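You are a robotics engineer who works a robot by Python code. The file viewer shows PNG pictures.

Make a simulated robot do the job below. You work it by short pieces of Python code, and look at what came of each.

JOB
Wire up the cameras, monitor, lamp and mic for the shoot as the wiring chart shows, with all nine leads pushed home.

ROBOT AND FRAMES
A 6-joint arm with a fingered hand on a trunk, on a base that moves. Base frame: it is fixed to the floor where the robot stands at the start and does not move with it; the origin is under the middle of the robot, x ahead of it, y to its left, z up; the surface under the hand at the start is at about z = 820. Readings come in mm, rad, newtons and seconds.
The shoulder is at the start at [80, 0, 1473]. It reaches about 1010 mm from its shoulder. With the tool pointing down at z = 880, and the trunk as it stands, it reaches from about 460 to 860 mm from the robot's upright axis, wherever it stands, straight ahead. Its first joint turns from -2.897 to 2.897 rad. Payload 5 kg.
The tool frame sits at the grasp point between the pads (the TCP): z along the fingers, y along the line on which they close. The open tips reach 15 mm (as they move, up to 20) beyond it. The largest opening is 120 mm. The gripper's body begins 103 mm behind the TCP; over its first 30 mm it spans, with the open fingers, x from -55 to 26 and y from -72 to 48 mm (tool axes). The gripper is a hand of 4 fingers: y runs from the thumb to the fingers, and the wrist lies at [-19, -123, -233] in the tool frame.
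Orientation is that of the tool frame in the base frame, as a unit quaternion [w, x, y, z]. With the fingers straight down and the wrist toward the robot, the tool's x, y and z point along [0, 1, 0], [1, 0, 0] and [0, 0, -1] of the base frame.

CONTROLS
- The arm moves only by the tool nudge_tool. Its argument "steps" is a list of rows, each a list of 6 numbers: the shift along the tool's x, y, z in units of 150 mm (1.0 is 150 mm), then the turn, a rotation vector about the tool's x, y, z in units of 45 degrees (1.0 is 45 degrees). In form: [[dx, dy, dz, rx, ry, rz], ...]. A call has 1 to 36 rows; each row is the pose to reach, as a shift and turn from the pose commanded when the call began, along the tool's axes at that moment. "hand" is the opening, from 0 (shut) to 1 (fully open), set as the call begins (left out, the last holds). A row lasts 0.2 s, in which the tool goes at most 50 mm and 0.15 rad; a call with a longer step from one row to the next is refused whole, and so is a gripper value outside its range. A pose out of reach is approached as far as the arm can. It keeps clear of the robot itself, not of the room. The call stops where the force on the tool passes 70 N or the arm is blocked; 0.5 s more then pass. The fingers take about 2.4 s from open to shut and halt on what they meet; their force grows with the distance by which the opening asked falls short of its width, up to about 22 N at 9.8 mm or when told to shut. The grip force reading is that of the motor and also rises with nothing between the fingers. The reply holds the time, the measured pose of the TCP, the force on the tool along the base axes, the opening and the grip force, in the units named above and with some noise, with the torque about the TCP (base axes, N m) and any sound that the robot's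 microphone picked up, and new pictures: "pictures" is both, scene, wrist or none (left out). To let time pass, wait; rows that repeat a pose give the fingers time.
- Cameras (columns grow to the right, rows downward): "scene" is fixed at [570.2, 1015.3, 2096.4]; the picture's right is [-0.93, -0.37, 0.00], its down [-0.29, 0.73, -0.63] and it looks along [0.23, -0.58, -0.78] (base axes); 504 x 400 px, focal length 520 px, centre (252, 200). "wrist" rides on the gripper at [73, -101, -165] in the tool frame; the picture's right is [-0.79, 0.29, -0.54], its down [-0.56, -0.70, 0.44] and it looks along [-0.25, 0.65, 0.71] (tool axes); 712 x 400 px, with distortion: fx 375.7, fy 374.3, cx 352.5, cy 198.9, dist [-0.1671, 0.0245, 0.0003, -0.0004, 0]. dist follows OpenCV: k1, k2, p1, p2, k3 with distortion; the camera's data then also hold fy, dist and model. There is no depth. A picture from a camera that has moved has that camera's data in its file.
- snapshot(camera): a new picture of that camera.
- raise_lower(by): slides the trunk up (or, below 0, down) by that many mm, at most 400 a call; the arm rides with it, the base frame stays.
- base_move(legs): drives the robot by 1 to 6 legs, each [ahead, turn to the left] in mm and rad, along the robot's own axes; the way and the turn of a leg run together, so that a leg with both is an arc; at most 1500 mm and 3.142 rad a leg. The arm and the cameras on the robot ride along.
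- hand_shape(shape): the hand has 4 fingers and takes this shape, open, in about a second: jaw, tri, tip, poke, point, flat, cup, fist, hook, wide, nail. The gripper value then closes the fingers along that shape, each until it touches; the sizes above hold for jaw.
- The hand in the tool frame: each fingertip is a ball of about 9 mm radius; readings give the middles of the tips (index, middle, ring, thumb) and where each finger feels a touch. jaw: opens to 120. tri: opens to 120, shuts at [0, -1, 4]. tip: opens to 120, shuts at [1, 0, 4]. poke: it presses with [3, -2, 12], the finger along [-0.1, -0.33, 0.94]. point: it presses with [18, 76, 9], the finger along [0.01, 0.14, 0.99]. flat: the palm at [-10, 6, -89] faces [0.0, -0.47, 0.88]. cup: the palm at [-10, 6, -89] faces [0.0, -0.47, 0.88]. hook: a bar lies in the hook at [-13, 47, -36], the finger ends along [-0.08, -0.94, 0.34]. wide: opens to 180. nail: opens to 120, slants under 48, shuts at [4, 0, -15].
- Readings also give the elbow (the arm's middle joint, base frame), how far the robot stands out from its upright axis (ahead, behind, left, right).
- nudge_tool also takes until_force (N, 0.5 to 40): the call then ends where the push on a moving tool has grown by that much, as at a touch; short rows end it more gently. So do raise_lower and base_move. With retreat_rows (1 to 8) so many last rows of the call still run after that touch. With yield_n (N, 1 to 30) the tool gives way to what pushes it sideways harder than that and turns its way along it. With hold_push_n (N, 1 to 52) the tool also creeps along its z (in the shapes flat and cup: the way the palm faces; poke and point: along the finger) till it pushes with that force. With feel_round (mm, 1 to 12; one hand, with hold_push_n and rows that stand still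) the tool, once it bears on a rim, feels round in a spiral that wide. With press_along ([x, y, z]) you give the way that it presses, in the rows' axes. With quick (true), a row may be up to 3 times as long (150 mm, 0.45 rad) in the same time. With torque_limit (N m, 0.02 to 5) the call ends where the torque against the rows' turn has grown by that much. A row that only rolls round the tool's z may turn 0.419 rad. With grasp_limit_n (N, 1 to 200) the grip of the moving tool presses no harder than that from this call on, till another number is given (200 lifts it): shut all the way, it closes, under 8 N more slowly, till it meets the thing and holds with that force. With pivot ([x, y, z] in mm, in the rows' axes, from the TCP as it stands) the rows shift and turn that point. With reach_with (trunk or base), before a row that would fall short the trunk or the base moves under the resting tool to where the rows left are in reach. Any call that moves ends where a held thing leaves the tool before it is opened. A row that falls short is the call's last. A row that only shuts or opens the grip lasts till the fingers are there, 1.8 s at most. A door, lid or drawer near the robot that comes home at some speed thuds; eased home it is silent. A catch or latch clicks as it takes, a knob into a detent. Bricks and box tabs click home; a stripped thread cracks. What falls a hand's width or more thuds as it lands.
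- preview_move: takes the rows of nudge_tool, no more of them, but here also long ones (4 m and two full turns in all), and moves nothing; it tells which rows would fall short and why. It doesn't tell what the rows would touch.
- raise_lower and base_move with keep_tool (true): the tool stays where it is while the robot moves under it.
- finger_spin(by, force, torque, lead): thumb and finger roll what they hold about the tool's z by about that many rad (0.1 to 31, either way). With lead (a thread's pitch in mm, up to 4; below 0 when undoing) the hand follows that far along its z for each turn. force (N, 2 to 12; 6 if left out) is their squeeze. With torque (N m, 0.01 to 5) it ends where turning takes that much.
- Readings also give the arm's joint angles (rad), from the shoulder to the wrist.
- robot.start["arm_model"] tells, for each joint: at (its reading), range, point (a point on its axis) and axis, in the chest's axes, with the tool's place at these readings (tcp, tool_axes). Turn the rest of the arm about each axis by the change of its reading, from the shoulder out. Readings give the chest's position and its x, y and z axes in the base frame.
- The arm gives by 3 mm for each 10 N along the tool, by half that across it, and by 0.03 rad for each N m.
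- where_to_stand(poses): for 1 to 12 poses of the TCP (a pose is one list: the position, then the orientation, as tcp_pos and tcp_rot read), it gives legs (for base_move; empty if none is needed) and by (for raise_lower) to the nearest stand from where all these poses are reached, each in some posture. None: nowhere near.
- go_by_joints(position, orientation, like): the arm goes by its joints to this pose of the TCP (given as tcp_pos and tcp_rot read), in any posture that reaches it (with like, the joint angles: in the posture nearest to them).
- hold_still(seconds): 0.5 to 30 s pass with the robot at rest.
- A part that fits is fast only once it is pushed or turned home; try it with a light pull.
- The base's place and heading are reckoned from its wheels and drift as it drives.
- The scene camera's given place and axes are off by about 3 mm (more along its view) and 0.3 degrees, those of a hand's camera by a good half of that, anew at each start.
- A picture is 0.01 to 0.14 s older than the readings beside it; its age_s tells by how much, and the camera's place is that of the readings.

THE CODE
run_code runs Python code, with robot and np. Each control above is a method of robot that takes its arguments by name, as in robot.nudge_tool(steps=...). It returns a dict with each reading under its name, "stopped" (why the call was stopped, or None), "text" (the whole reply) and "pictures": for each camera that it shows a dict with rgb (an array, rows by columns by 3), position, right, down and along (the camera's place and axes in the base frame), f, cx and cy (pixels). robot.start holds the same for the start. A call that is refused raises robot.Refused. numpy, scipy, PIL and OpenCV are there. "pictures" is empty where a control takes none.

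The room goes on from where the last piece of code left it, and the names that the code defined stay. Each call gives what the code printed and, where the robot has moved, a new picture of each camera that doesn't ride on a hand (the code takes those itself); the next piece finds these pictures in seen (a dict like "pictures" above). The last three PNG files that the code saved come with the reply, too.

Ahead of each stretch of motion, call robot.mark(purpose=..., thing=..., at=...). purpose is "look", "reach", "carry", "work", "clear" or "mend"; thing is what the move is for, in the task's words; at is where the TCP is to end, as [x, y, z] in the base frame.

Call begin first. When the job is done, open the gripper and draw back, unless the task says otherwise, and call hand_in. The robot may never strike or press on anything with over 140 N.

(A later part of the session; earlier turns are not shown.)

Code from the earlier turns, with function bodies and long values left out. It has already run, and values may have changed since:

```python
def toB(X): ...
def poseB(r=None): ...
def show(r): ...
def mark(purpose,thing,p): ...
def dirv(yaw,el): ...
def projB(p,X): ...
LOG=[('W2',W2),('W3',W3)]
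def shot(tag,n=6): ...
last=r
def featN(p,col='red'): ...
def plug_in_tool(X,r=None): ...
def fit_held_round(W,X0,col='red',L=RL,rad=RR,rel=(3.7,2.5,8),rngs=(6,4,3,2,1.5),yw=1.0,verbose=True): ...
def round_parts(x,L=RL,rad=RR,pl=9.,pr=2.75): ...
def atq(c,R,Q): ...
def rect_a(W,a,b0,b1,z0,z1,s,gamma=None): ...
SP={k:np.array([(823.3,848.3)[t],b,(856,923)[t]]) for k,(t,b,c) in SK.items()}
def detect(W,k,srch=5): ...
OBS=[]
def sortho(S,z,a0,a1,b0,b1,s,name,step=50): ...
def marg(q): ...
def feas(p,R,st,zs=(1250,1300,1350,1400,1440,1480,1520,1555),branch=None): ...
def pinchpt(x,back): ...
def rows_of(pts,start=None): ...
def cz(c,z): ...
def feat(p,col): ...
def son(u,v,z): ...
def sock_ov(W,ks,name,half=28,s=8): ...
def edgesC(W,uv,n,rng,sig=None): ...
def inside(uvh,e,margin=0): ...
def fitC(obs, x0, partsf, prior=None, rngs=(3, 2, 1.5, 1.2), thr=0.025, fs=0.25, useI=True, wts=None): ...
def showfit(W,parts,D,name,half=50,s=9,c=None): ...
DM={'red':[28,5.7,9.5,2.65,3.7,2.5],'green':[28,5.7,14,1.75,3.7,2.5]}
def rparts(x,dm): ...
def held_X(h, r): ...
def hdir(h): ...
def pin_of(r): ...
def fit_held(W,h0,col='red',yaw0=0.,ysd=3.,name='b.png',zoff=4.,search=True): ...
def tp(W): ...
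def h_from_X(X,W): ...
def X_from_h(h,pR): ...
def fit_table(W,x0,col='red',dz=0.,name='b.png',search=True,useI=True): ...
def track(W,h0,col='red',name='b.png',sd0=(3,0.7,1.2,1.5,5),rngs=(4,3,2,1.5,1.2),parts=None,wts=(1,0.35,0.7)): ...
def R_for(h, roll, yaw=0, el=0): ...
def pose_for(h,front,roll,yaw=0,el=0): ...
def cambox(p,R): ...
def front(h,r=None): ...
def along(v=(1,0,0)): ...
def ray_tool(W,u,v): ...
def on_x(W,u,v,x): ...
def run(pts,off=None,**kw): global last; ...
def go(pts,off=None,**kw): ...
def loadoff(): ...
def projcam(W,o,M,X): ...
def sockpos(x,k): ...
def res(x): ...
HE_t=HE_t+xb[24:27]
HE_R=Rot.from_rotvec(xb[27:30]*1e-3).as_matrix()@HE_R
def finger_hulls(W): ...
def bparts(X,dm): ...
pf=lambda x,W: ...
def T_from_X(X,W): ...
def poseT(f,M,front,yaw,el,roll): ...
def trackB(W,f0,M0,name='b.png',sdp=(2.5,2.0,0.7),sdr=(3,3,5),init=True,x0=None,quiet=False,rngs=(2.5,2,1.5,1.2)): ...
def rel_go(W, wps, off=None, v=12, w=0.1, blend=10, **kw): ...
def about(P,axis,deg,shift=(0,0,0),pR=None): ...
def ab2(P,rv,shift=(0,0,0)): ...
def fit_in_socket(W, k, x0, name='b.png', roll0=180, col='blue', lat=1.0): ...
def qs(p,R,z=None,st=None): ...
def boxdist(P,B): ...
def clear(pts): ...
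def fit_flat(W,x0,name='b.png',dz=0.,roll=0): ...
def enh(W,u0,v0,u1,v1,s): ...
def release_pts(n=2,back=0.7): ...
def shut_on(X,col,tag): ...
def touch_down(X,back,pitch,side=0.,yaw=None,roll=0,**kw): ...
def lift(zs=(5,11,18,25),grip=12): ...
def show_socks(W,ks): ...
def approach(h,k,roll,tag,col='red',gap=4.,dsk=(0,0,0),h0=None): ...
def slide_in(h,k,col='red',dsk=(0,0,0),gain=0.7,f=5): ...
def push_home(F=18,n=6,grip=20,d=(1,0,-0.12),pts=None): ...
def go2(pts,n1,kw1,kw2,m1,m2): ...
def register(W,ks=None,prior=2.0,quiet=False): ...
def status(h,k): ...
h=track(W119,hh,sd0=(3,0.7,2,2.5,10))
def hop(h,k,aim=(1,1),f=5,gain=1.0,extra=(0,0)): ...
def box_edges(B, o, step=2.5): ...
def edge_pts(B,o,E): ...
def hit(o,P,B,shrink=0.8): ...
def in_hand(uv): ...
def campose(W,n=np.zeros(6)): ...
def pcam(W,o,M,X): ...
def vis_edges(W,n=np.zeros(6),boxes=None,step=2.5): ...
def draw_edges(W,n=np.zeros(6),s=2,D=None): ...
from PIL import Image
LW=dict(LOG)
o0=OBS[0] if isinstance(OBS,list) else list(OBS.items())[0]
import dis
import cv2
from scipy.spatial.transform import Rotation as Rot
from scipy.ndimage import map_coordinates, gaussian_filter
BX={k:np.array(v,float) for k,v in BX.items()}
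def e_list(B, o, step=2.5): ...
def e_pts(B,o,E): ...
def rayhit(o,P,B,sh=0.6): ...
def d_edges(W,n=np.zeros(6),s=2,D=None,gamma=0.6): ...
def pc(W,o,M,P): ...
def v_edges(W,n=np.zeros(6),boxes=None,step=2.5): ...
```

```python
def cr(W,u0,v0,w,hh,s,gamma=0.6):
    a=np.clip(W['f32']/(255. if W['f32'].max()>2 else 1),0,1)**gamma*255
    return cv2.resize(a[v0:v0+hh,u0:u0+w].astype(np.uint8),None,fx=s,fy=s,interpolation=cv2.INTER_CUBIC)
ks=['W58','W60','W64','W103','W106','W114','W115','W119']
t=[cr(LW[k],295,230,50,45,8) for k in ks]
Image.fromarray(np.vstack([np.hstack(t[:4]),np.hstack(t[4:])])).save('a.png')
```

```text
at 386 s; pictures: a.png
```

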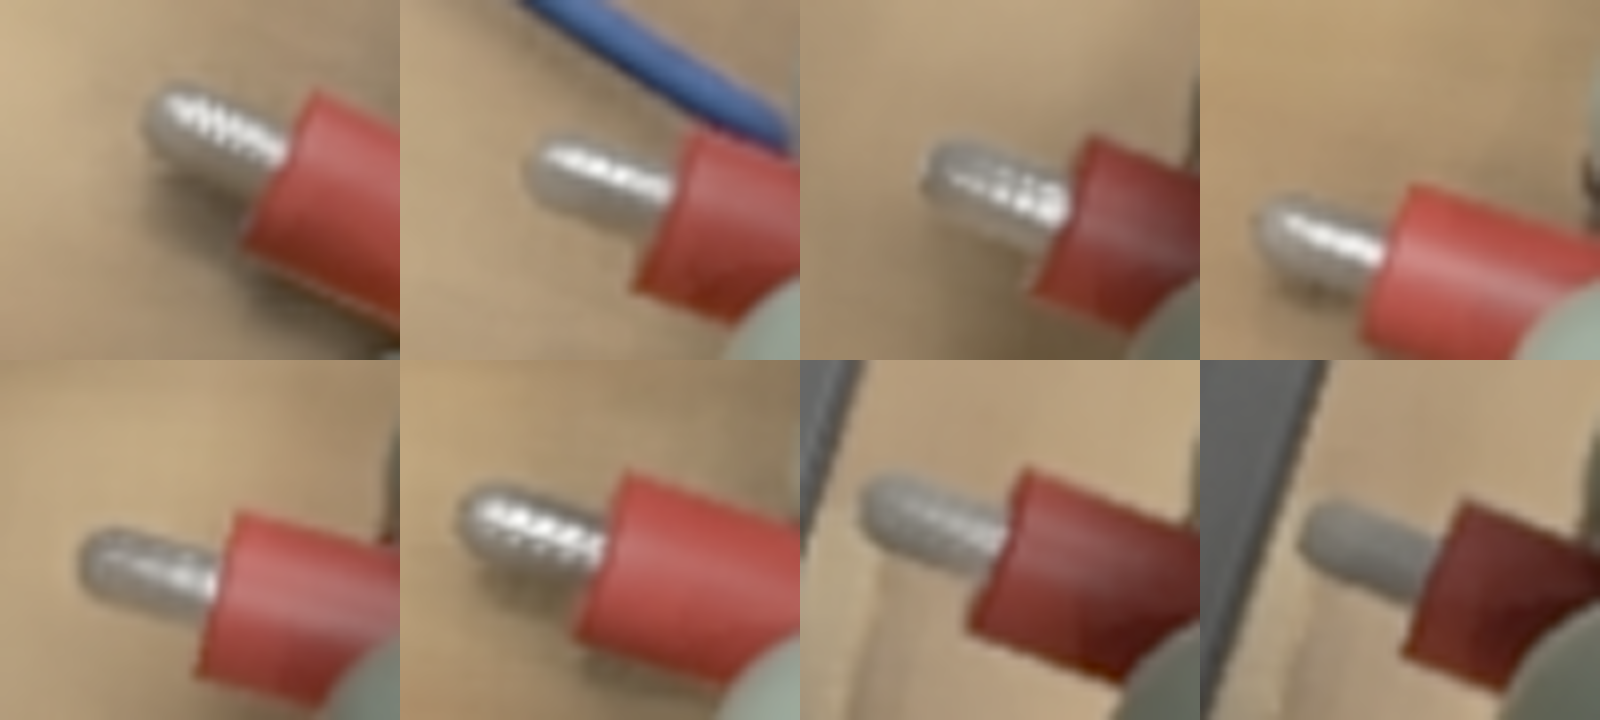

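```python
print({k:(np.shape(v) if hasattr(v,'shape') and np.size(v)>6 else v) for k,v in OBS[0][3].items()})
from collections import defaultdict
dd=defaultdict(list)
for t_,_,k,_d in OBS: dd[t_].append(k)
print(dict(dd))
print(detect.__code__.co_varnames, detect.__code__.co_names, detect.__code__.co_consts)
```

```text
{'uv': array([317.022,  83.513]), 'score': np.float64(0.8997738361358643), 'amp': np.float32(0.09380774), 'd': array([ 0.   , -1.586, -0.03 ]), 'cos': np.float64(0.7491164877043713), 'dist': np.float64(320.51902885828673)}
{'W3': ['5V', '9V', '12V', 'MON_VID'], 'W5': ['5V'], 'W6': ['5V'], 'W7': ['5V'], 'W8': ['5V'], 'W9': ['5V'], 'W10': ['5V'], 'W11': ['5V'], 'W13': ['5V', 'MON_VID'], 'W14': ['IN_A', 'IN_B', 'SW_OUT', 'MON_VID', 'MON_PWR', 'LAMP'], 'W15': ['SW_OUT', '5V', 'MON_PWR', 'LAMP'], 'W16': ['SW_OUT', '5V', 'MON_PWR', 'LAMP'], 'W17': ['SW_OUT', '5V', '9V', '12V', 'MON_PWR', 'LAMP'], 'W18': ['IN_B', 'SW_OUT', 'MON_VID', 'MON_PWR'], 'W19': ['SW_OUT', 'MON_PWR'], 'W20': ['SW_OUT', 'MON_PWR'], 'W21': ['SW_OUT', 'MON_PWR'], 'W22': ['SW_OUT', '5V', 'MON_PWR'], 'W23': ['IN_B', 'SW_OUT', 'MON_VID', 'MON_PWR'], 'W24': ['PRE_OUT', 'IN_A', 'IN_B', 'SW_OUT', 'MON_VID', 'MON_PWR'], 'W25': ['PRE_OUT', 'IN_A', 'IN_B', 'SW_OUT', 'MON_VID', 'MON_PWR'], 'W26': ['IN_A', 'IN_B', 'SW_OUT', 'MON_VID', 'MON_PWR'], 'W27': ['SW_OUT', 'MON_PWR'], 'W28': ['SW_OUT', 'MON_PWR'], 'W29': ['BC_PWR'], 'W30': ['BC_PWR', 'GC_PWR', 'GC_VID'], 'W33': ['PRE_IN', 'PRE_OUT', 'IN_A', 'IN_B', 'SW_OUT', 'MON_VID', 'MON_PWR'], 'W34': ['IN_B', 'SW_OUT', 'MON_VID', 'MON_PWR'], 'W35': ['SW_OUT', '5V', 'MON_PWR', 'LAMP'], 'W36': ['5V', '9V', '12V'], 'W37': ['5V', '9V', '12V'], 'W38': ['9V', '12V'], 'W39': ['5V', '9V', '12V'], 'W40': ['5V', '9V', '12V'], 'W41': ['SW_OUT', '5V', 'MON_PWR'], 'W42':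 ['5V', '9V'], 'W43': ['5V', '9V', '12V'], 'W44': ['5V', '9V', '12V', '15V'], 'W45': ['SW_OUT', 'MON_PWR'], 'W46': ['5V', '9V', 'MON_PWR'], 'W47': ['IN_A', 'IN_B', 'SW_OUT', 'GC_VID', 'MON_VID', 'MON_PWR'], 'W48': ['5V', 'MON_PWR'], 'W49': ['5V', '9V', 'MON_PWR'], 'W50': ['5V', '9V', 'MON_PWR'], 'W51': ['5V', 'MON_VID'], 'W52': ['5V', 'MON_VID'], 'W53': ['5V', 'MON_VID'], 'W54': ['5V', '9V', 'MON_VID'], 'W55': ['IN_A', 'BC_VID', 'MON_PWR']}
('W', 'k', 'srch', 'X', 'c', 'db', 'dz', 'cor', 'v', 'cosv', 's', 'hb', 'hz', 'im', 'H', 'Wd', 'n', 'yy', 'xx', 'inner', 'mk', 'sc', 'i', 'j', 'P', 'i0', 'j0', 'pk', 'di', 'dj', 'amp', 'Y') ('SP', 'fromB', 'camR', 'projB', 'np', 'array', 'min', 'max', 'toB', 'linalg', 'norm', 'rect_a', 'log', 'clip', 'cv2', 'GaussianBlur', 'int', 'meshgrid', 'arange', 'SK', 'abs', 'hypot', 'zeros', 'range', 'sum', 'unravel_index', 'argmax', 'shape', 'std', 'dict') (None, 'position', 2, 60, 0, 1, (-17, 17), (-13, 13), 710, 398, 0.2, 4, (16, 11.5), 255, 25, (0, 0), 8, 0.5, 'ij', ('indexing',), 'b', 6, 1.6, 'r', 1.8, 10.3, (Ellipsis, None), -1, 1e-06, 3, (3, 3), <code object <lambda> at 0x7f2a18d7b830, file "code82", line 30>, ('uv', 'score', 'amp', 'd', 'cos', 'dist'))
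at 386 s; pictures: none, as the robot has not moved
```

```python
from scipy.sparse import lil_matrix
def logim(W):
    if '_lg' not in W:
        a=W['f32']/(255. if W['f32'].max()>2 else 1)
        W['_lg']=np.stack([gaussian_filter(a[...,c],0.5) for c in range(3)],-1)
    return W['_lg']
def esearch(W,uv,nn,rng,thr=0.012):
    I=logim(W); s=np.arange(-rng-1.5,rng+1.51,0.25); tt=np.c_[nn[:,1],-nn[:,0]]
    prof=0
    for dt in(-1.5,-.5,.5,1.5):
        P=uv[:,None,:]+s[None,:,None]*nn[:,None,:]+dt*tt[:,None,:]
        prof=prof+np.stack([map_coordinates(I[...,c],[P[...,1],P[...,0]],order=1,mode='nearest') for c in range(3)],-1)/4
    g_=np.linalg.norm(prof[:,4:]-prof[:,:-4],axis=2); sg=s[2:-2]
    gw=g_*np.exp(-0.5*(sg/(1.5*rng))**2)[None]*(np.abs(sg)<=rng)[None]
    i=gw.argmax(1); ar=np.arange(len(uv)); pk=g_[ar,i]
    idx=np.clip(i[:,None]+np.arange(-4,5)[None],0,len(sg)-1)
    w_=np.clip(g_[ar[:,None],idx]-0.5*pk[:,None],0,None)
    d=(w_*sg[idx]).sum(1)/np.maximum(w_.sum(1),1e-9)
    return d,pk,(pk>thr)&(np.abs(d)<rng-0.2)
NEW=[]
for t_ in ['W63','W64','W69','W70','W71','W74','W75','W102','W103','W104','W105','W106','W107','W113','W114','W93','W94','W76','W77']:
    Wk=LW[t_]; got=[]
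    for k in SP:
        if k in('15V',) and t_ not in('W63','W64'): continue
        try: d=detect(Wk,k)
        except Exception as e: d=None
        if d and d['score']>0.6 and not in_hand(d['uv'][None])[0]: NEW.append((t_,Wk,k,d)); got.append((k,np.round(d['d'][1:],1).tolist(),round(float(d['score']),2),round(float(d['cos']),2)))
    print(t_,got)
```

```text
W63 []
W64 [('12V', [0.8, 0.9], 0.72, 0.21), ('LAMP', [1.0, 0.4], 0.8, 0.39)]
W69 [('PRE_IN', [2.8, 1.0], 0.71, 0.51), ('IN_A', [2.4, 0.7], 0.65, 0.61), ('IN_B', [2.0, 0.6], 0.69, 0.66), ('SW_OUT', [2.0, 0.6], 0.82, 0.7), ('BC_MIC', [2.4, 1.1], 0.77, 0.62), ('BC_VID', [2.3, 1.0], 0.81, 0.66), ('BC_PWR', [2.0, 1.1], 0.84, 0.7), ('GC_PWR', [1.6, 1.0], 0.89, 0.77), ('GC_VID', [1.5, 0.9], 0.89, 0.82), ('MON_VID', [1.2, 0.9], 0.92, 0.88), ('MON_PWR', [1.0, 0.9], 0.94, 0.9), ('LAMP', [0.6, 0.8], 0.93, 0.87)]
W70 [('PRE_IN', [0.1, -0.2], 0.65, 0.53), ('PRE_OUT', [0.1, -0.2], 0.66, 0.57), ('IN_A', [0.1, -0.1], 0.76, 0.64), ('IN_B', [-0.0, -0.2], 0.8, 0.7), ('SW_OUT', [0.2, -0.1], 0.84, 0.76), ('MON_PWR', [0.0, 0.2], 0.93, 0.95)]
W71 [('PRE_IN', [1.2, 0.0], 0.8, 0.53), ('PRE_OUT', [1.5, -0.0], 0.74, 0.57), ('IN_A', [0.9, -0.0], 0.78, 0.64), ('IN_B', [0.5, -0.1], 0.85, 0.71), ('SW_OUT', [0.4, -0.1], 0.85, 0.77), ('5V', [0.1, 0.0], 0.85, 0.85), ('9V', [-0.1, -0.0], 0.9, 0.87), ('12V', [-0.3, -0.0], 0.94, 0.87)]
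W74 [('PRE_IN', [-0.1, 0.2], 0.67, 0.53), ('PRE_OUT', [0.3, -0.0], 0.77, 0.57), ('IN_A', [0.1, -0.1], 0.76, 0.64), ('IN_B', [0.3, -0.1], 0.85, 0.69), ('SW_OUT', [-0.0, -0.1], 0.86, 0.75), ('MON_VID', [-0.0, -0.2], 0.92, 0.92), ('MON_PWR', [-0.1, -0.2], 0.92, 0.94)]
W75 [('PRE_IN', [-1.5, -0.1], 0.72, 0.7), ('PRE_OUT', [-1.2, -0.0], 0.68, 0.74), ('IN_A', [-1.3, 0.0], 0.79, 0.79), ('IN_B', [-1.5, -0.0], 0.85, 0.83), ('SW_OUT', [-1.4, 0.1], 0.84, 0.85), ('5V', [-1.2, 0.1], 0.89, 0.87), ('9V', [-1.2, 0.2], 0.92, 0.85), ('BC_PWR', [-1.3, -0.1], 0.86, 0.87), ('GC_PWR', [-1.4, -0.0], 0.93, 0.91), ('GC_VID', [-1.3, 0.0], 0.91, 0.93), ('MON_VID', [-1.2, 0.0], 0.96, 0.93)]
W102 [('PRE_IN', [-1.5, -1.0], 0.94, 0.86), ('PRE_OUT', [-1.8, -1.2], 0.89, 0.86), ('9V', [-4.5, -1.9], 0.82, 0.56), ('GC_PWR', [-3.3, -1.2], 0.95, 0.8), ('GC_VID', [-3.4, -1.3], 0.94, 0.75)]
W103 [('PRE_IN', [-0.1, 1.1], 0.9, 0.88), ('PRE_OUT', [-0.3, 1.0], 0.92, 0.88), ('IN_A', [-0.7, 0.9], 0.86, 0.84), ('IN_B', [-1.0, 0.8], 0.87, 0.79), ('5V', [-1.6, 0.7], 0.9, 0.63), ('GC_PWR', [-1.3, 1.0], 0.96, 0.82), ('GC_VID', [-1.5, 0.9], 0.94, 0.76)]
W104 [('PRE_IN', [-0.1, 0.5], 0.91, 0.9), ('PRE_OUT', [-0.3, 0.4], 0.91, 0.9), ('IN_A', [-0.8, 0.4], 0.92, 0.85), ('IN_B', [-1.1, 0.4], 0.91, 0.8), ('5V', [-1.5, 0.4], 0.86, 0.65), ('9V', [-1.5, 0.4], 0.84, 0.6)]
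W105 [('PRE_IN', [-0.2, -0.1], 0.91, 0.91), ('PRE_OUT', [-0.0, -0.2], 0.92, 0.9), ('IN_A', [-0.1, -0.3], 0.9, 0.86), ('IN_B', [0.0, -0.5], 0.91, 0.81), ('5V', [0.3, -0.8], 0.9, 0.65), ('9V', [0.5, -0.9], 0.86, 0.59)]
W106 [('MON_PWR', [2.0, 3.2], 0.82, 0.49)]
W107 [('MON_PWR', [-0.1, -0.9], 0.74, 0.32), ('LAMP', [-1.3, -1.5], 0.68, 0.21)]
W113 [('9V', [-0.8, 0.1], 0.9, 0.84), ('LAMP', [-0.8, -0.3], 0.88, 0.8)]
W114 [('9V', [-0.7, -0.3], 0.94, 0.88)]
W93 [('IN_B', [-0.3, 1.8], 0.83, 0.26), ('SW_OUT', [0.0, 1.4], 0.84, 0.24), ('GC_PWR', [-0.5, 0.7], 0.76, 0.47), ('GC_VID', [-0.6, 0.4], 0.84, 0.4)]
W94 [('GC_PWR', [2.7, 3.0], 0.6, 0.28)]
W76 [('9V', [-0.3, 0.4], 0.62, 0.35), ('GC_VID', [0.1, 0.7], 0.79, 0.36), ('MON_VID', [-0.5, 0.8], 0.81, 0.46), ('MON_PWR', [-0.6, 0.8], 0.81, 0.57)]
W77 [('MON_PWR', [-0.3, -1.4], 0.78, 0.47)]
at 386 s; pictures: none, as the robot has not moved
```

```python
PICS=['W3','W14','W16','W17','W18','W24','W33','W35','W36','W39','W43','W44','W46','W47','W49','W54','W55','W64','W65','W66','W67','W68','W69','W70','W71','W74','W75','W76','W77','W102','W103','W105','W106','W107','W108','W109','W110','W111','W112','W113','W114','W115','W116','W117','W118','W119','W120','W121','W122','cur']
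USE=['lamp','mon','bank','shelf','base']
NP={t_:np.zeros(6) for t_ in PICS}
SO=defaultdict(list)
for t_,_,k,d in OBS+NEW:
    if t_ in NP: SO[t_].append((k,d['uv'],d['cos'],d['score']))
SK_=list(SP); SP2={k:v.copy() for k,v in SP.items()}
BX['lamp'][1]=881;BX['mon'][1]=881;BX['mon'][5]=1044;BX['lamp'][5]=1030
BX0={k:v.copy() for k,v in BX.items()}
def collect(t_,rng,step=3.0):
    Wk=LW[t_]; out=[]
    for k,E,uv,nn,dist in v_edges(Wk,NP[t_],USE,step):
        m_=(E[:,6]==1)
        m_&=~((E[:,2]==2)&(E[:,4]<0)&(k in('shelf','base')))   # undersides
        if k in('shelf','base'): m_&=~((E[:,0]==1)&(E[:,3]>0))
        if k in('bank',): m_&=~((E[:,0]==1)&(E[:,3]>0))
        if m_.sum()==0: continue
        E,uv,nn,dist=E[m_],uv[m_],nn[m_],dist[m_]
        r_=float(np.clip(rng*375/np.median(dist),1.5,25))
        d,pk,okk=esearch(Wk,uv,nn,r_,thr=0.025)
        if okk.sum(): out.append((k,E[okk],(uv+nn*d[:,None])[okk],nn[okk],pk[okk]))
    return out
def solveBA(rng,free=True,pics=PICS,it=6,sp=1.0):
    C={t_:collect(t_,rng) for t_ in pics}
    nb=7*len(USE); ns=3*len(SK_)
    def unpack(x):
        Bs={k:BX[k]+x[7*i:7*i+7] for i,k in enumerate(USE)}
        Ss={k:SP2[k]+x[nb+3*i:nb+3*i+3] for i,k in enumerate(SK_)}
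        return Bs,Ss
    def rp(t_,n,Bs,Ss):
        Wk=LW[t_]; o,M=campose(Wk,n); r=[]
        for k,E,e,nn,pk in C[t_]:
            P,T=e_pts(Bs[k],o,E); r.append(((pc(Wk,o,M,P)-e)*nn).sum(1)/0.6)
        if SO[t_]:
            P=np.array([Ss[s[0]] for s in SO[t_]]); r.append(((pc(Wk,o,M,P)-np.array([s[1] for s in SO[t_]]))/0.12).ravel())
        return np.concatenate(r) if r else np.zeros(0)
    ng=nb+ns
    for _ in range(it):
        N=ng+6*len(pics); H=np.zeros((N,N)); gq=np.zeros(N); Bs,Ss=unpack(np.zeros(ng)); tot=0;cnt=0; RES={}
        for pi,t_ in enumerate(pics):
            r0=rp(t_,NP[t_],Bs,Ss); RES[t_]=r0
            idx=[];J=[]
            for c in range(6):
                n=NP[t_].copy(); n[c]+=1e-3; J.append((rp(t_,n,Bs,Ss)-r0)/1e-3); idx.append(ng+6*pi+c)
            if free:
                ks_=set(c[0] for c in C[t_]); ss_=set(s[0] for s in SO[t_])
                cols=[7*USE.index(k)+c for k in ks_ for c in range(7)]+[nb+3*SK_.index(k)+c for k in ss_ for c in range(3)]
                for c in cols:
                    x=np.zeros(ng); x[c]=1e-3; J.append((rp(t_,NP[t_],*unpack(x))-r0)/1e-3); idx.append(c)
            J=np.array(J).T; w_=1/(1+(r0/(1.0*sp))**2)
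            H[np.ix_(idx,idx)]+=J.T@(J*w_[:,None]); gq[idx]+=J.T@(w_*r0); tot+=np.log1p(r0**2).sum(); cnt+=len(r0)
            sd=np.array([1,1,1,4,4,4.]); ii=np.arange(ng+6*pi,ng+6*pi+6); H[ii,ii]+=1/sd**2; gq[ii]+=NP[t_]/sd**2
        def pri(coef,val,sd):
            v=np.zeros(N)
            for i_,c_ in coef: v[i_]=c_
            H[:]+=np.outer(v,v)/sd**2; gq[:]+=v*val/sd**2
        for i,k in enumerate(USE):
            for c in range(7): pri([(7*i+c,1)],BX[k][c]-BX0[k][c],(8 if c<6 else 0.7) if free else 1e-3)
        for i,k in enumerate(SK_):
            for c in range(3): pri([(nb+3*i+c,1)],SP2[k][c]-SP[k][c],2 if free else 1e-3)
        if free:
            up=SK_[9:]; lo=SK_[:9]
            for row,ref,bk in((up,'MON_PWR','mon'),(lo,'9V','bank')):
                ir=nb+3*SK_.index(ref)
                for k in row:
                    if k==ref: continue
                    i_=nb+3*SK_.index(k)
                    pri([(i_+2,1),(ir+2,-1)],SP2[k][2]-SP2[ref][2],0.05)
                    pri([(i_,1),(ir,-1)],SP2[k][0]-SP2[ref][0]-0.0015*(SP2[k][1]-SP2[ref][1]),0.05+0.001*abs(SP2[k][1]-SP2[ref][1]))
                pri([(ir,1),(7*USE.index(bk),-1)],SP2[ref][0]-BX[bk][0]+0.2,0.3)
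            pri([(7*USE.index('lamp'),1),(7*USE.index('mon'),-1)],BX['lamp'][0]-BX['mon'][0]+0.15,0.2)
        dx=-np.linalg.solve(H,gq)
        for i,k in enumerate(USE): BX[k]=BX[k]+dx[7*i:7*i+7]
        for i,k in enumerate(SK_): SP2[k]=SP2[k]+dx[nb+3*i:nb+3*i+3]
        for pi,t_ in enumerate(pics): NP[t_]=NP[t_]+dx[ng+6*pi:ng+6*pi+6]
    print('rng',rng,'cost',round(tot/cnt,3),cnt)
    return C,RES,H
import time; t0=time.time()
C,RES,H=solveBA(4,it=3,sp=5); print(time.time()-t0)
for k in USE: print(k,np.round(BX[k],1))
```

```text
rng 4 cost 0.561 5813
7.835660696029663
lamp [ 849.3  883.4   93.2  178.4  904.8 1029.6    1.1]
mon [ 849.2  883.4  193.   342.8  904.9 1040.6    1.9]
bank [823.7 871.3  89.5 363.2 836.8 886.5   4.8]
shelf [838.9 950.   87.5 688.3 893.  903.8   1.5]
base [813.9 960.   82.8 693.6 820.2 836.    2.1]
at 386 s; pictures: none, as the robot has not moved
```

```python
C,RES,H=solveBA(2.5,it=3,sp=3)
C,RES,H=solveBA(1.5,it=3,sp=1.5)
C,RES,H=solveBA(1.0,it=4,sp=1)
for k in USE: print(k,np.round(BX[k],1))
for k in SK_: print(k,np.round(SP2[k],2),np.round(SP2[k]-SP[k],1))
for t_ in PICS[17:]: print(t_,np.round(NP[t_],1),len(RES[t_]),round(float(np.median(np.abs(RES[t_]))),2))
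Image.fromarray(d_edges(LW['W115'],NP['W115'])).save('a.png');Image.fromarray(d_edges(LW['cur'],NP['cur'])).save('b.png');Image.fromarray(d_edges(LW['W111'],NP['W111'])).save('c.png')
```

```text
rng 2.5 cost 0.319 6249
rng 1.5 cost 0.211 6281
rng 1.0 cost 0.158 6224
lamp [ 849.   883.6   93.1  178.6  905.1 1030.     2.2]
mon [ 849.1  883.5  193.3  343.   905.3 1040.     1.8]
bank [823.8 898.3  92.7 363.7 837.7 888.5   3.4]
shelf [839.  950.   87.9 688.3 893.  904.8   1.7]
base [814.  960.   83.5 693.7 820.2 838.2   2.1]
PRE_IN [824.22 657.91 856.75] [ 0.3  0.5 -0. ]
PRE_OUT [824.03 609.86 856.76] [0.2 0.4 0. ]
IN_A [823.91 533.82 856.76] [0.2 0.2 0. ]
IN_B [823.85 473.67 856.74] [0.2 0.1 0. ]
SW_OUT [823.72 413.6  856.75] [0.2 0.1 0.1]
5V [823.74 324.4  856.73] [0.3 0.1 0.1]
9V [823.67 260.3  856.75] [0.4 0.1 0.1]
12V [823.62 196.1  856.77] [0.4 0.1 0.2]
15V [823.54 131.75 856.76] [ 0.4 -0.   0.2]
MIC_OUT [849.38 655.91 923.81] [ 0.4  0.  -0.1]
BC_MIC [849.17 592.27 923.81] [ 0.3  0.2 -0. ]
BC_VID [849.15 548.48 923.81] [ 0.4  0.3 -0. ]
BC_PWR [849.13 504.63 923.81] [ 0.4  0.2 -0. ]
GC_PWR [848.95 435.48 923.81] [ 0.3 -0.1  0. ]
GC_VID [848.86 385.4  923.81] [0.3 0.  0. ]
MON_VID [848.81 303.25 923.8 ] [0.4 0.  0.1]
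MON_PWR [848.77 233.07 923.81] [0.5 0.  0.1]
LAMP [848.64 135.82 923.81] [0.5 0.1 0.1]
W64 [ 0.1 -0.5  0.5 -0.7  2.   0.9] 163 0.12
W65 [-0.5 -0.3 -0.3  3.3 -2.7  2.6] 134 0.31
W66 [ 0.3 -1.  -0.4  7.2 -9.9  1.6] 111 0.29
W67 [ 1.1  0.7  0.1  6.9 -6.8  1.6] 122 0.22
W68 [ 0.3 -0.1 -0.7  6.  -0.6 -0.4] 110 0.34
W69 [ 1.5 -1.  -0.8 -1.2  2.4  0.3] 172 0.18
W70 [ 0.4 -0.3  0.1  0.8 -0.   1.3] 123 0.13
W71 [ 1.   0.3 -0.3 -1.  -0.7 -0.4] 137 0.13
W74 [ 0.5 -0.3  0.2 -0.4 -0.2  1.7] 139 0.13
W75 [-0.   0.7  0.1  0.9 -0.2  1.7] 100 0.18
W76 [ 0.5  0.3 -0.9 -0.4  0.1  2.1] 182 0.18
W77 [ -1.4  -0.8   3.    4.8 -13.2   8.3] 129 0.19
W102 [ 1.2  1.5  0.5 -1.  -0.2  3. ] 69 0.19
W103 [ 0.5  0.2 -0.9 -0.6  1.7  2.4] 107 0.13
W105 [-0.7  0.2  0.3 -1.9 -1.8  1.2] 108 0.11
W106 [-2.3  0.2  1.  -0.2  2.8  1.1] 176 0.12
W107 [ 0.6 -0.3  0.7 -0.5  2.2  2. ] 154 0.13
W108 [-0.8 -0.5 -0.8 -0.3  2.4  3.4] 142 0.15
W109 [-1.7 -0.  -0.7 -0.4  1.1  3.4] 139 0.13
W110 [-0.6  0.3 -0.1 -1.   2.2  2.6] 126 0.14
W111 [-0.7  0.4 -0.4 -0.5  2.4  1.3] 127 0.14
W112 [-2.4  4.7 -3.4 -8.9 27.7  0.3] 92 0.19
W113 [-0.5  0.9  0.4 -1.4  0.2  1.1] 168 0.08
W114 [ 0.4  0.4  0.5 -0.8  0.9  1.4] 164 0.12
W115 [ 0.6 -0.4 -0.  -4.6  0.2 -1.6] 184 0.37
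W116 [ 0.5 -0.8  1.2 -1.4  1.5  1.8] 74 0.1
W117 [-0.   0.  -0.7 -2.4  0.4  1.4] 74 0.09
W118 [-1.2 -0.5  0.4 -1.2 -3.   2.5] 70 0.07
W119 [ -1.1  -3.   -1.5  -6.8  18.5 -12.5] 176 1.29
W120 [ 0.8 -0.5  0.7 -1.2 -0.3  1.7] 79 0.06
W121 [-1.  -0.5 -0.1 -1.7 -2.   1.2] 82 0.05
W122 [ 0.  -0.   0.4 -0.9 -0.5  2.2] 81 0.08
cur [ 0.  -0.   0.4 -0.9 -0.5  2.2] 81 0.08
at 386 s; pictures: a.png, b.png, c.png
```

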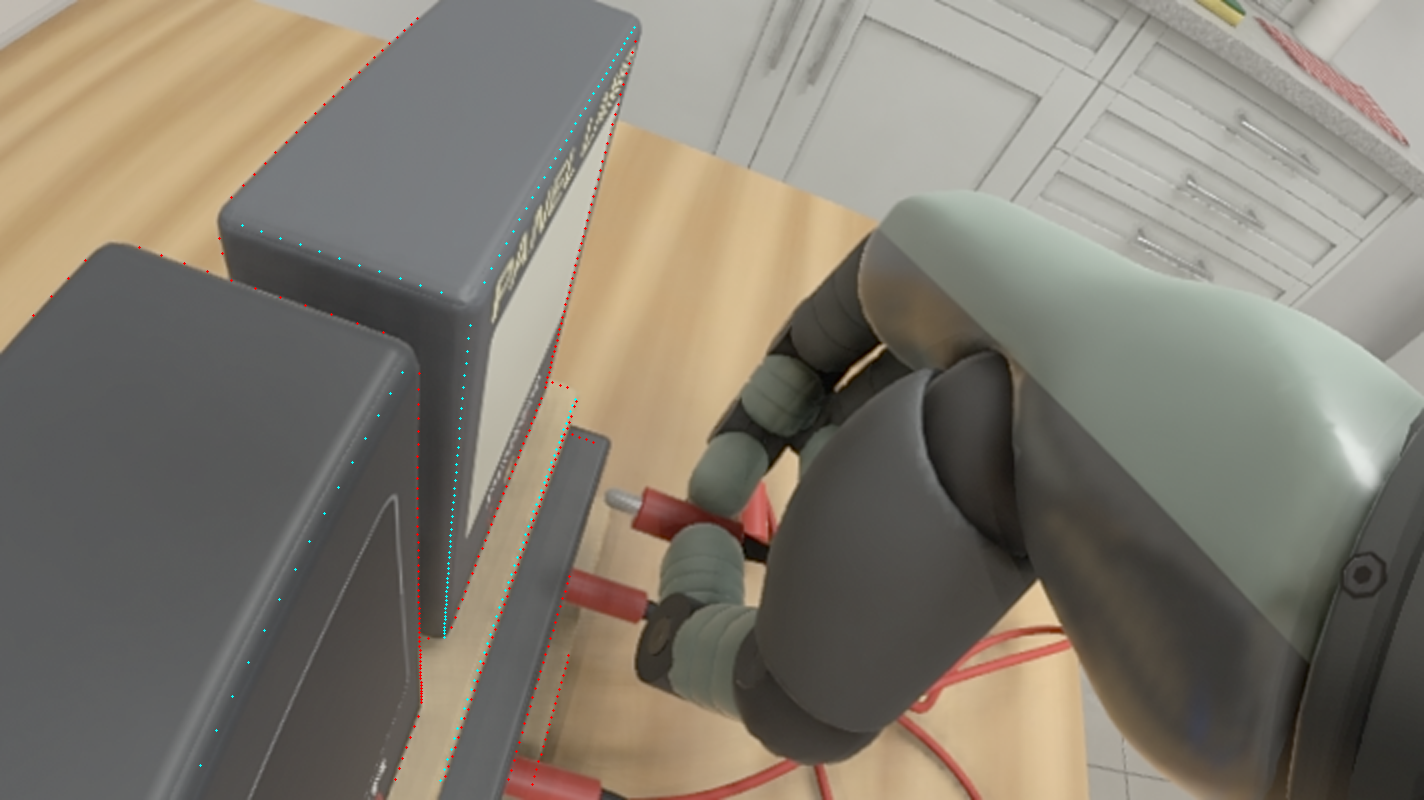

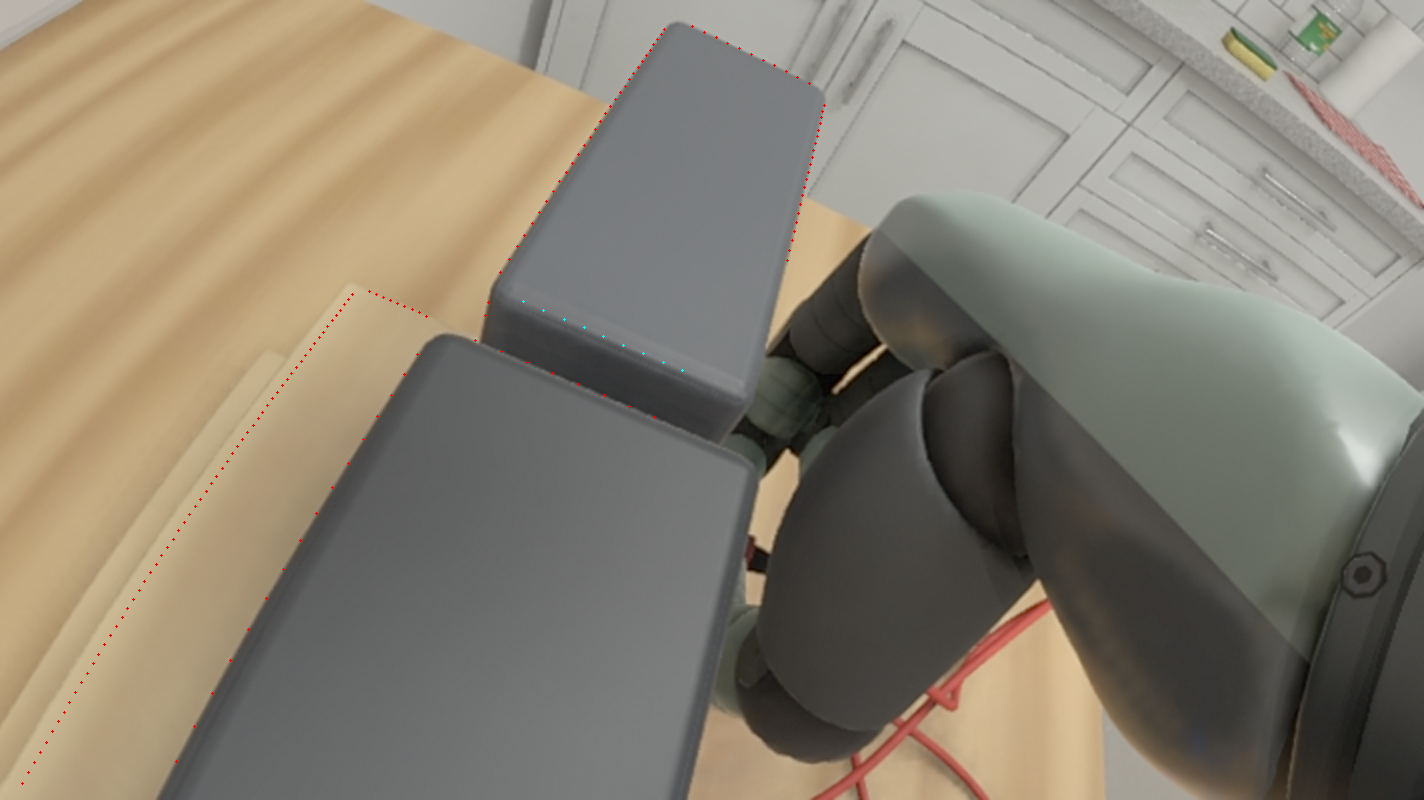

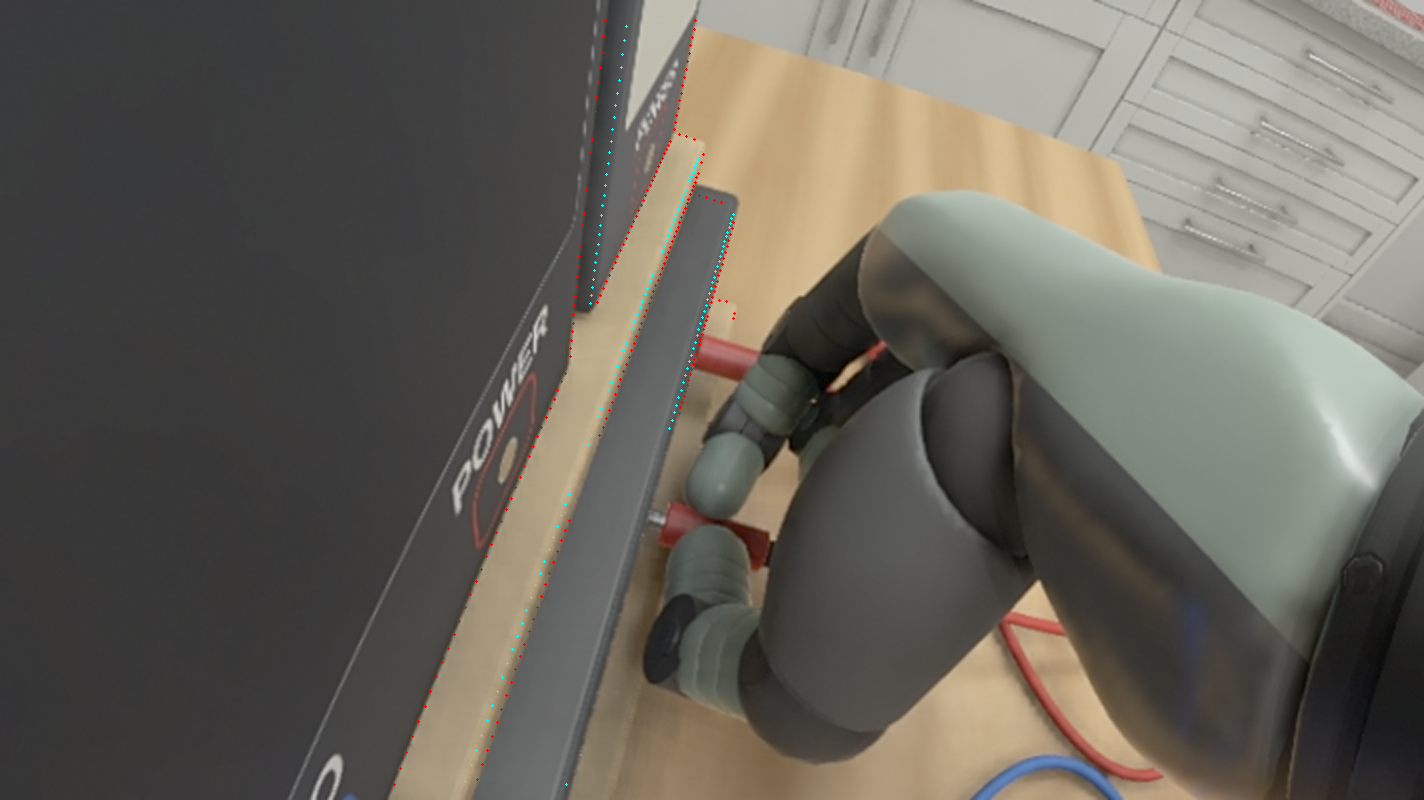

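```python
def tpn(W,n):
    p,R=tp(W); return p+n[:3], Rot.from_rotvec(n[3:]*1e-3).as_matrix()@R
hs={}
for t_,h0_ in (('W106',[17,-6,-5.4,-4,20]),('W107',[17,-6,-5.4,-4,20]),('W108',[17,-6,-5.4,-4,20]),('W109',[16,-6,-5.4,-4,20]),('W110',[14,-6,-5.4,-4,20]),('W111',[12,-6,-5.4,-4,20]),('W115',h),('W119',h)):
    out=track(LW[t_],np.array(h0_,float),name=None)
    hh=out if isinstance(out,np.ndarray) else out[0]
    hs[t_]=hh
    n_=NP[t_] if t_!='W119' else np.zeros(6)
    X=X_from_h(hh,tpn(LW[t_],n_)); k='12V' if t_<'W115' else 'LAMP'
    print(t_,'h',np.round(hh,1),'front-sock',np.round(X[:3]-SP2[k],1),np.round(X[3:],1),'tip',np.round(X[:3]+9.5*dirv(X[3],X[4])-SP2[k],1))
```

```text
held [18.7 -4.8 -4.  -4.4 25.1] res 0.11 | back 18.4 axis-pin [-1.9 -1.9  3.7] | bench [780.2 195.  867.6  -1.9  -0.9]
W106 h [18.7 -4.8 -4.  -4.4 25.1] front-sock [-45.6  -0.9  11.9] [-1.9 -1. ] tip [-36.1  -1.2  11.7]
held [19.1 -4.9 -4.2 -4.  23.1] res 0.15 | back 18.5 axis-pin [-1.9 -2.1  4. ] | bench [808.5 197.  857.3  -1.8  -0.5]
W107 h [19.1 -4.9 -4.2 -4.  23.1] front-sock [-14.5   0.6   1.3] [-1.7 -0.6] tip [-5.1  0.3  1.2]
held [17.5 -4.8 -4.7 -4.3 23.1] res 0.16 | back 16.4 axis-pin [-1.9 -1.4  4.3] | bench [818.8 197.8 859.5  -1.5  -0.4]
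W108 h [17.5 -4.8 -4.7 -4.3 23.1] front-sock [-5.7  1.2  1.8] [-1.3 -0.5] tip [3.8 1.  1.8]
held [16.9 -4.7 -5.3 -4.1 20.5] res 0.15 | back 15.9 axis-pin [-1.7 -1.2  4.3] | bench [820.1 196.5 857.8  -1.7   2.1]
W109 h [16.9 -4.7 -5.3 -4.1 20.5] front-sock [-5.2  0.4  0.3] [-1.5  2. ] tip [4.3 0.2 0.6]
held [12.3 -4.3 -3.8 -4.3 27.9] res 0.27 | back 13.4 axis-pin [-2.8 -1.4  5.1] | bench [819.7 196.8 853.3  -1.6  -5.3]
W110 h [12.3 -4.3 -3.8 -4.3 27.9] front-sock [-4.5  1.  -3.6] [-1.5 -5.5] tip [ 5.   0.8 -4.5]
held [12.8 -5.8 -6.3 -3.8 16.5] res 0.12 | back 11.2 axis-pin [-2.  -2.9  6.1] | bench [819.3 198.4 857.9  -1.9   6. ]
W111 h [12.8 -5.8 -6.3 -3.8 16.5] front-sock [-5.   2.7  0.7] [-1.8  5.9] tip [4.5 2.4 1.6]
held [21.8 -4.  -5.8 -4.2 15.3] res 0.06 | back 20.6 axis-pin [-1.4 -0.3  5. ] | bench [812.8 135.8 926.3  -3.    0.3]
W115 h [21.8 -4.  -5.8 -4.2 15.3] front-sock [-35.3  -0.4   2.5] [-3.1  0.3] tip [-25.8  -0.9   2.5]
held [18.3 -3.9 -5.2 -4.  12.7] res 0.11 | back 16.0 axis-pin [-1.6 -0.5  7.1] | bench [816.2 136.5 920.   -1.5   0.5]
W119 h [18.3 -3.9 -5.2 -4.  12.7] front-sock [-32.4   0.6  -3.8] [-1.5  0.5] tip [-22.9   0.4  -3.7]
at 386 s; pictures: none, as the robot has not moved
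```

```python
def ov(W,hh,u0=340,v0=240,w=70,hgt=60,s=10,gamma=0.45,col='red'):
    im=cr(W,u0,v0,w,hgt,s,gamma).copy()
    X=X_from_h(hh,tp(W))
    for P in rparts(X,DM[col]):
        uv=projB(W,P); hl=cv2.convexHull(((uv-[u0,v0]+.5)*s).astype(np.int32)); cv2.polylines(im,[hl],True,(0,255,0),1)
    return im
t=[ov(LW[k],hs['W119'],w=52,hgt=50) for k in ('W119','W120','W121','cur','W116','W117')]
Image.fromarray(np.vstack([np.hstack(t[:3]),np.hstack(t[3:])])).save('a.png')
```

```text
at 386 s; pictures: a.png
```

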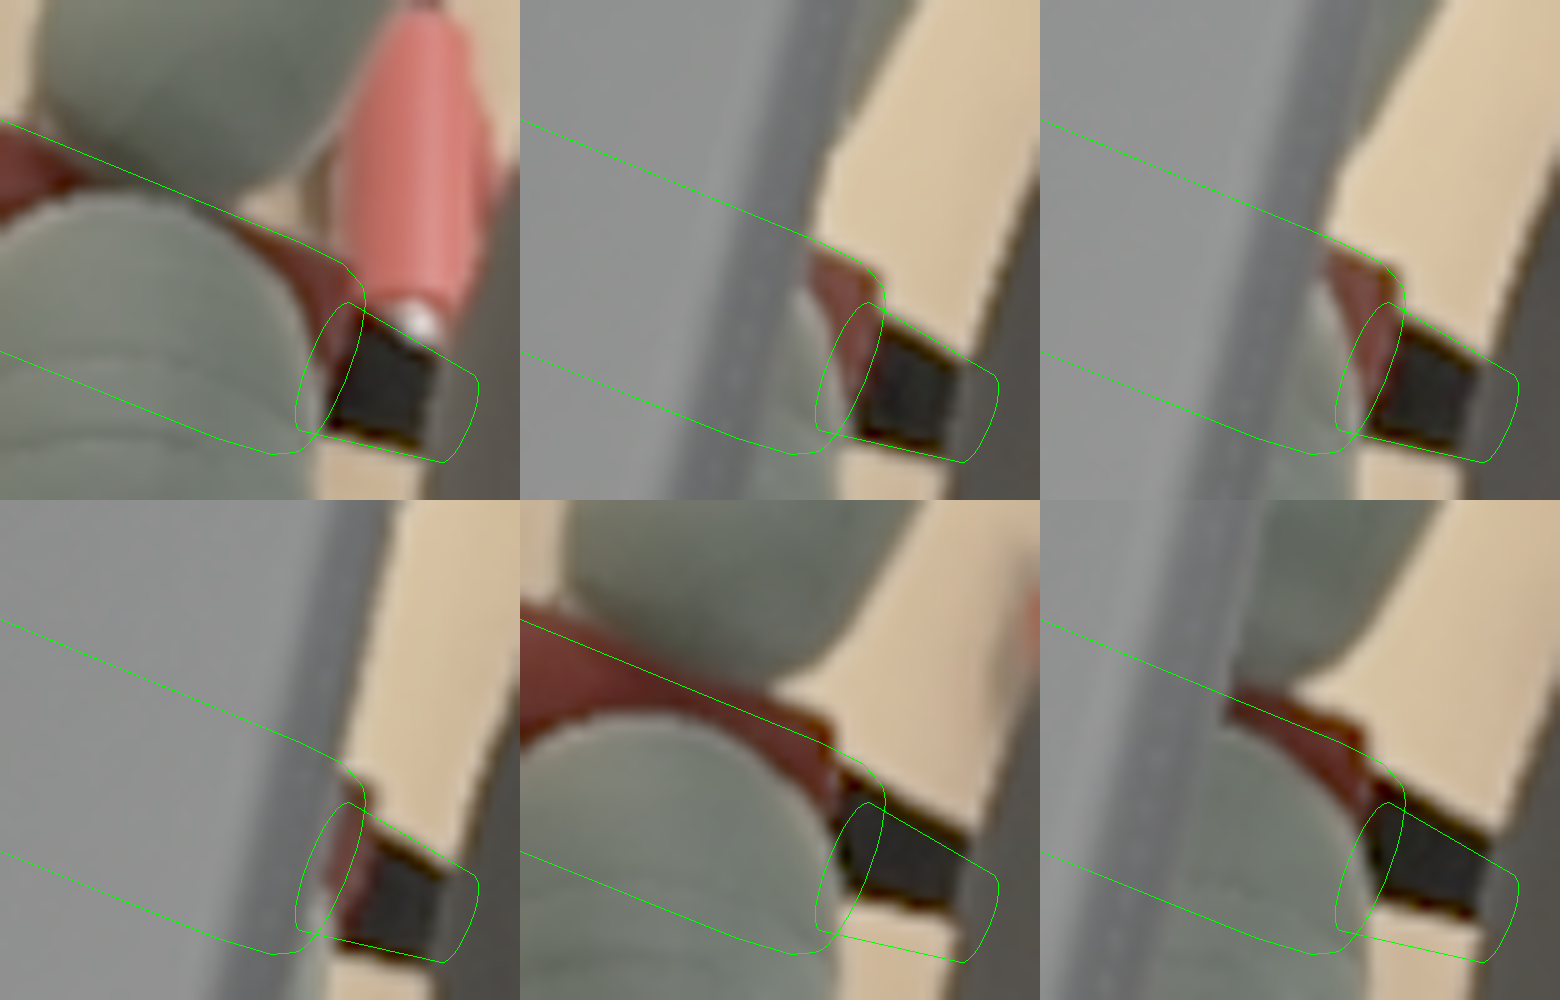

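```python
for k in ['W116','W117','W118','W120','W121','W122']:
    r_=LW[k]['r']; print(k,{kk:np.round(r_[kk],2) for kk in r_ if 'force' in kk or 'torque' in kk})
print(last.keys() if isinstance(last,dict) else type(last))
print(loadoff())
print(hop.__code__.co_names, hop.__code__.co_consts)
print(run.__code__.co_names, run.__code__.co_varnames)
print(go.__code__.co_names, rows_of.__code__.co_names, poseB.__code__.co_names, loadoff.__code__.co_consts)
```

```text
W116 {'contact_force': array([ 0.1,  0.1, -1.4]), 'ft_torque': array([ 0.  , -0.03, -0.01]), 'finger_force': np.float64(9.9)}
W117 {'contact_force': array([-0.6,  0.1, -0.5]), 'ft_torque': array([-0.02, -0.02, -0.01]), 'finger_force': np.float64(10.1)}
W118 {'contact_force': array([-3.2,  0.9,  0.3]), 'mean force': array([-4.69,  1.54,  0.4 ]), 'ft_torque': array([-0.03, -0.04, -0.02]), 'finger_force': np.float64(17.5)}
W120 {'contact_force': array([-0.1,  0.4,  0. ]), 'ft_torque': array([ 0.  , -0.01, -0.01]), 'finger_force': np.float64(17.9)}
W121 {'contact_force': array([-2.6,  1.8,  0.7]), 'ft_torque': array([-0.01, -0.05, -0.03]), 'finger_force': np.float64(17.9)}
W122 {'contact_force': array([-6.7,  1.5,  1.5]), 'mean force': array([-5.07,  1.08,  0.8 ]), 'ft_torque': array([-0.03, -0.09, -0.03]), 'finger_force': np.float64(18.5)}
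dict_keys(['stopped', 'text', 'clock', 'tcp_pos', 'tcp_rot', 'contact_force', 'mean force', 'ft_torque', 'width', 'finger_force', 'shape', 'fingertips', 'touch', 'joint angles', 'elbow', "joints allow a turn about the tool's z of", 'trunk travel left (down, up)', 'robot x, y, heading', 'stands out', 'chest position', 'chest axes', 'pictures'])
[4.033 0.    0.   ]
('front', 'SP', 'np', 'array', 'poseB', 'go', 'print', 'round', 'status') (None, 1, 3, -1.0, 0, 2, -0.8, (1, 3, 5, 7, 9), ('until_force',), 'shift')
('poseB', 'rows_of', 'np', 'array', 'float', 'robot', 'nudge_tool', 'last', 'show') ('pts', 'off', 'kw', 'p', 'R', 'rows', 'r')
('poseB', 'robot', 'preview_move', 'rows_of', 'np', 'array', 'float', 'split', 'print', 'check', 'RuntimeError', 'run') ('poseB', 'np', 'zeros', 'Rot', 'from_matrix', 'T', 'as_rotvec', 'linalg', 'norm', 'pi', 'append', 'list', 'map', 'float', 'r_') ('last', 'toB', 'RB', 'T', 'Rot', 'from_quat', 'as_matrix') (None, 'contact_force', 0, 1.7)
at 386 s; pictures: none, as the robot has not moved
```

```python
def fB(r=None):
    r=r or last
    f=r.get('mean force'); f=r['contact_force'] if f is None else f
    return toB(np.array(f,float))-toB(np.zeros(3))
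def relrows(ds):
    p,R=poseB(); return [list(map(float,np.r_[R.T@np.array(d,float)/150,0,0,0])) for d in ds]
def nudge(rows,**kw):
    global last
    last=robot.nudge_tool(steps=rows,**kw); show(last); return last
def regpose(W,rngs=(2.5,1.5,1.0),boxes=None,socks=()):
    n=np.zeros(6); bx=boxes or USE
    for rng in rngs:
        Cc=[]
        for k,E,uv,nn,dist in v_edges(W,n,bx,2.5):
            m_=(E[:,6]==1)&~((E[:,2]==2)&(E[:,4]<0)&(k in('shelf','base')))
            if k in('shelf','base','bank'): m_&=~((E[:,0]==1)&(E[:,3]>0))
            if m_.sum()==0: continue
            E,uv,nn,dist=E[m_],uv[m_],nn[m_],dist[m_]
            d,pk,okk=esearch(W,uv,nn,float(np.clip(rng*375/np.median(dist),1.5,25)),thr=0.025)
            if okk.sum(): Cc.append((k,E[okk],(uv+nn*d[:,None])[okk],nn[okk]))
        def rr(n):
            o,M=campose(W,n); r=[]
            for k,E,e,nn in Cc:
                P,T=e_pts(BX[k],o,E); r.append(((pc(W,o,M,P)-e)*nn).sum(1)/0.6)
            for k,uv in socks: r.append(((pc(W,o,M,SP2[k][None])[0]-uv)/0.2))
            return np.concatenate(r)
        for _ in range(4):
            r0=rr(n); J=np.array([(rr(n+1e-3*np.eye(6)[c])-r0)/1e-3 for c in range(6)]).T
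            w_=1/(1+(r0/max(1,rng))**2); sd=np.array([1,1,1,2.5,2.5,2.5]); n0=np.array([0,0,0,-.7,.5,1.7])
            Hh=J.T@(J*w_[:,None])+np.diag(1/sd**2); n=n-np.linalg.solve(Hh,J.T@(w_*r0)+(n-n0)/sd**2)
    return n,np.sqrt(np.diag(np.linalg.inv(Hh))),float(np.median(np.abs(r0))),len(r0)
def stat2(hh,k,tag):
    W=shot(tag); n,sd,md,cnt=regpose(W)
    X=X_from_h(hh,tpn(W,n)); print('reg',np.round(n,1),'sd',np.round(sd[:3],2),md.__round__(2),cnt,'| front-sock',np.round(X[:3]-SP2[k],2),np.round(X[3:],1),'| F',np.round(fB(),1))
    return W,n
print(fB())
h=hs['W119'].copy(); h[:3]-=1.2*hdir(h)
W,n=stat2(h,'LAMP','W123')
mark('work','red lead into the lamp',np.array([835,135,917.5]))
u=np.array([0,0.52,0.85])
nudge(relrows([u*s for s in (0,0,0,.3,.6,.9,1.2,1.5,1.8,2.0,2.0,2.0)]),hold_push_n=2.5,press_along=along())
W,n=stat2(h,'LAMP','W124')
Image.fromarray(ov(W,h)).save('a.png')
```

```text
[-5.173 -0.328  0.8  ]
reg [-0.1 -0.   0.4 -0.9  0.3  2.3] sd [0.23 0.16 0.11] 0.07 98 | front-sock [-8.48  0.69  1.65] [-0.1 -0.3] | F [-5.2 -0.3  0.8]
t 388.3 p [826.1 135.5 919.2] F [-1.9  0.3  0.9] w 2.1 gf 18.0 stop None
   | mean force: [-2.21, -0.38, 0.66]
   | touch: [[2.4, 3.4, -9.1], -, -, [1.3, -7.8, -7.7]]
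reg [-0.8 -0.4 -0.6 -0.9 -0.   1.6] sd [0.22 0.16 0.11] 0.07 99 | front-sock [-7.61  1.99  3.81] [-0.  -0.2] | F [-2.  -1.   0.7]
at 388 s; pictures: scene, a.png
```

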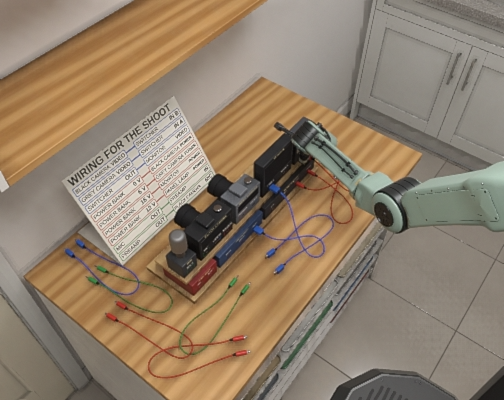

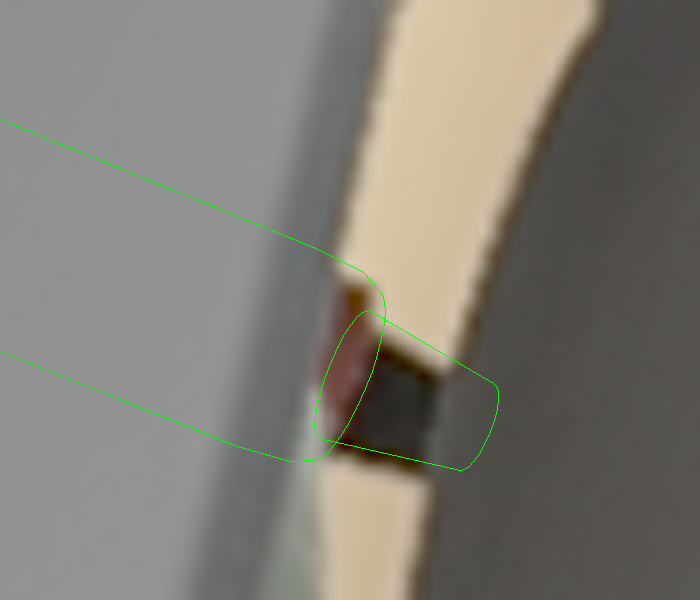

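```python
u=np.array([0,-0.4,0.7])
nudge(relrows([u*s for s in (.3,.6,1,1,1,1)]),hold_push_n=5,press_along=along())
W,n=stat2(h,'LAMP','W125')
Image.fromarray(ov(W,h)).save('a.png')
```

```text
t 389.7 p [827.3 136.  920.3] F [-4.3 -0.5  0.8] w 2.1 gf 17.8 stop None
   | mean force: [-3.64, 1.1, 1.01]
   | touch: [[0.3, 2.4, -9.3], -, -, [0.6, -8.7, -7.6]]
reg [-0.5 -1.  -1.  -0.7  0.5  1.9] sd [0.22 0.17 0.11] 0.07 96 | front-sock [-6.14  1.86  4.48] [-0.  -0.2] | F [-3.8  0.1  1. ]
at 390 s; pictures: scene, a.png
```

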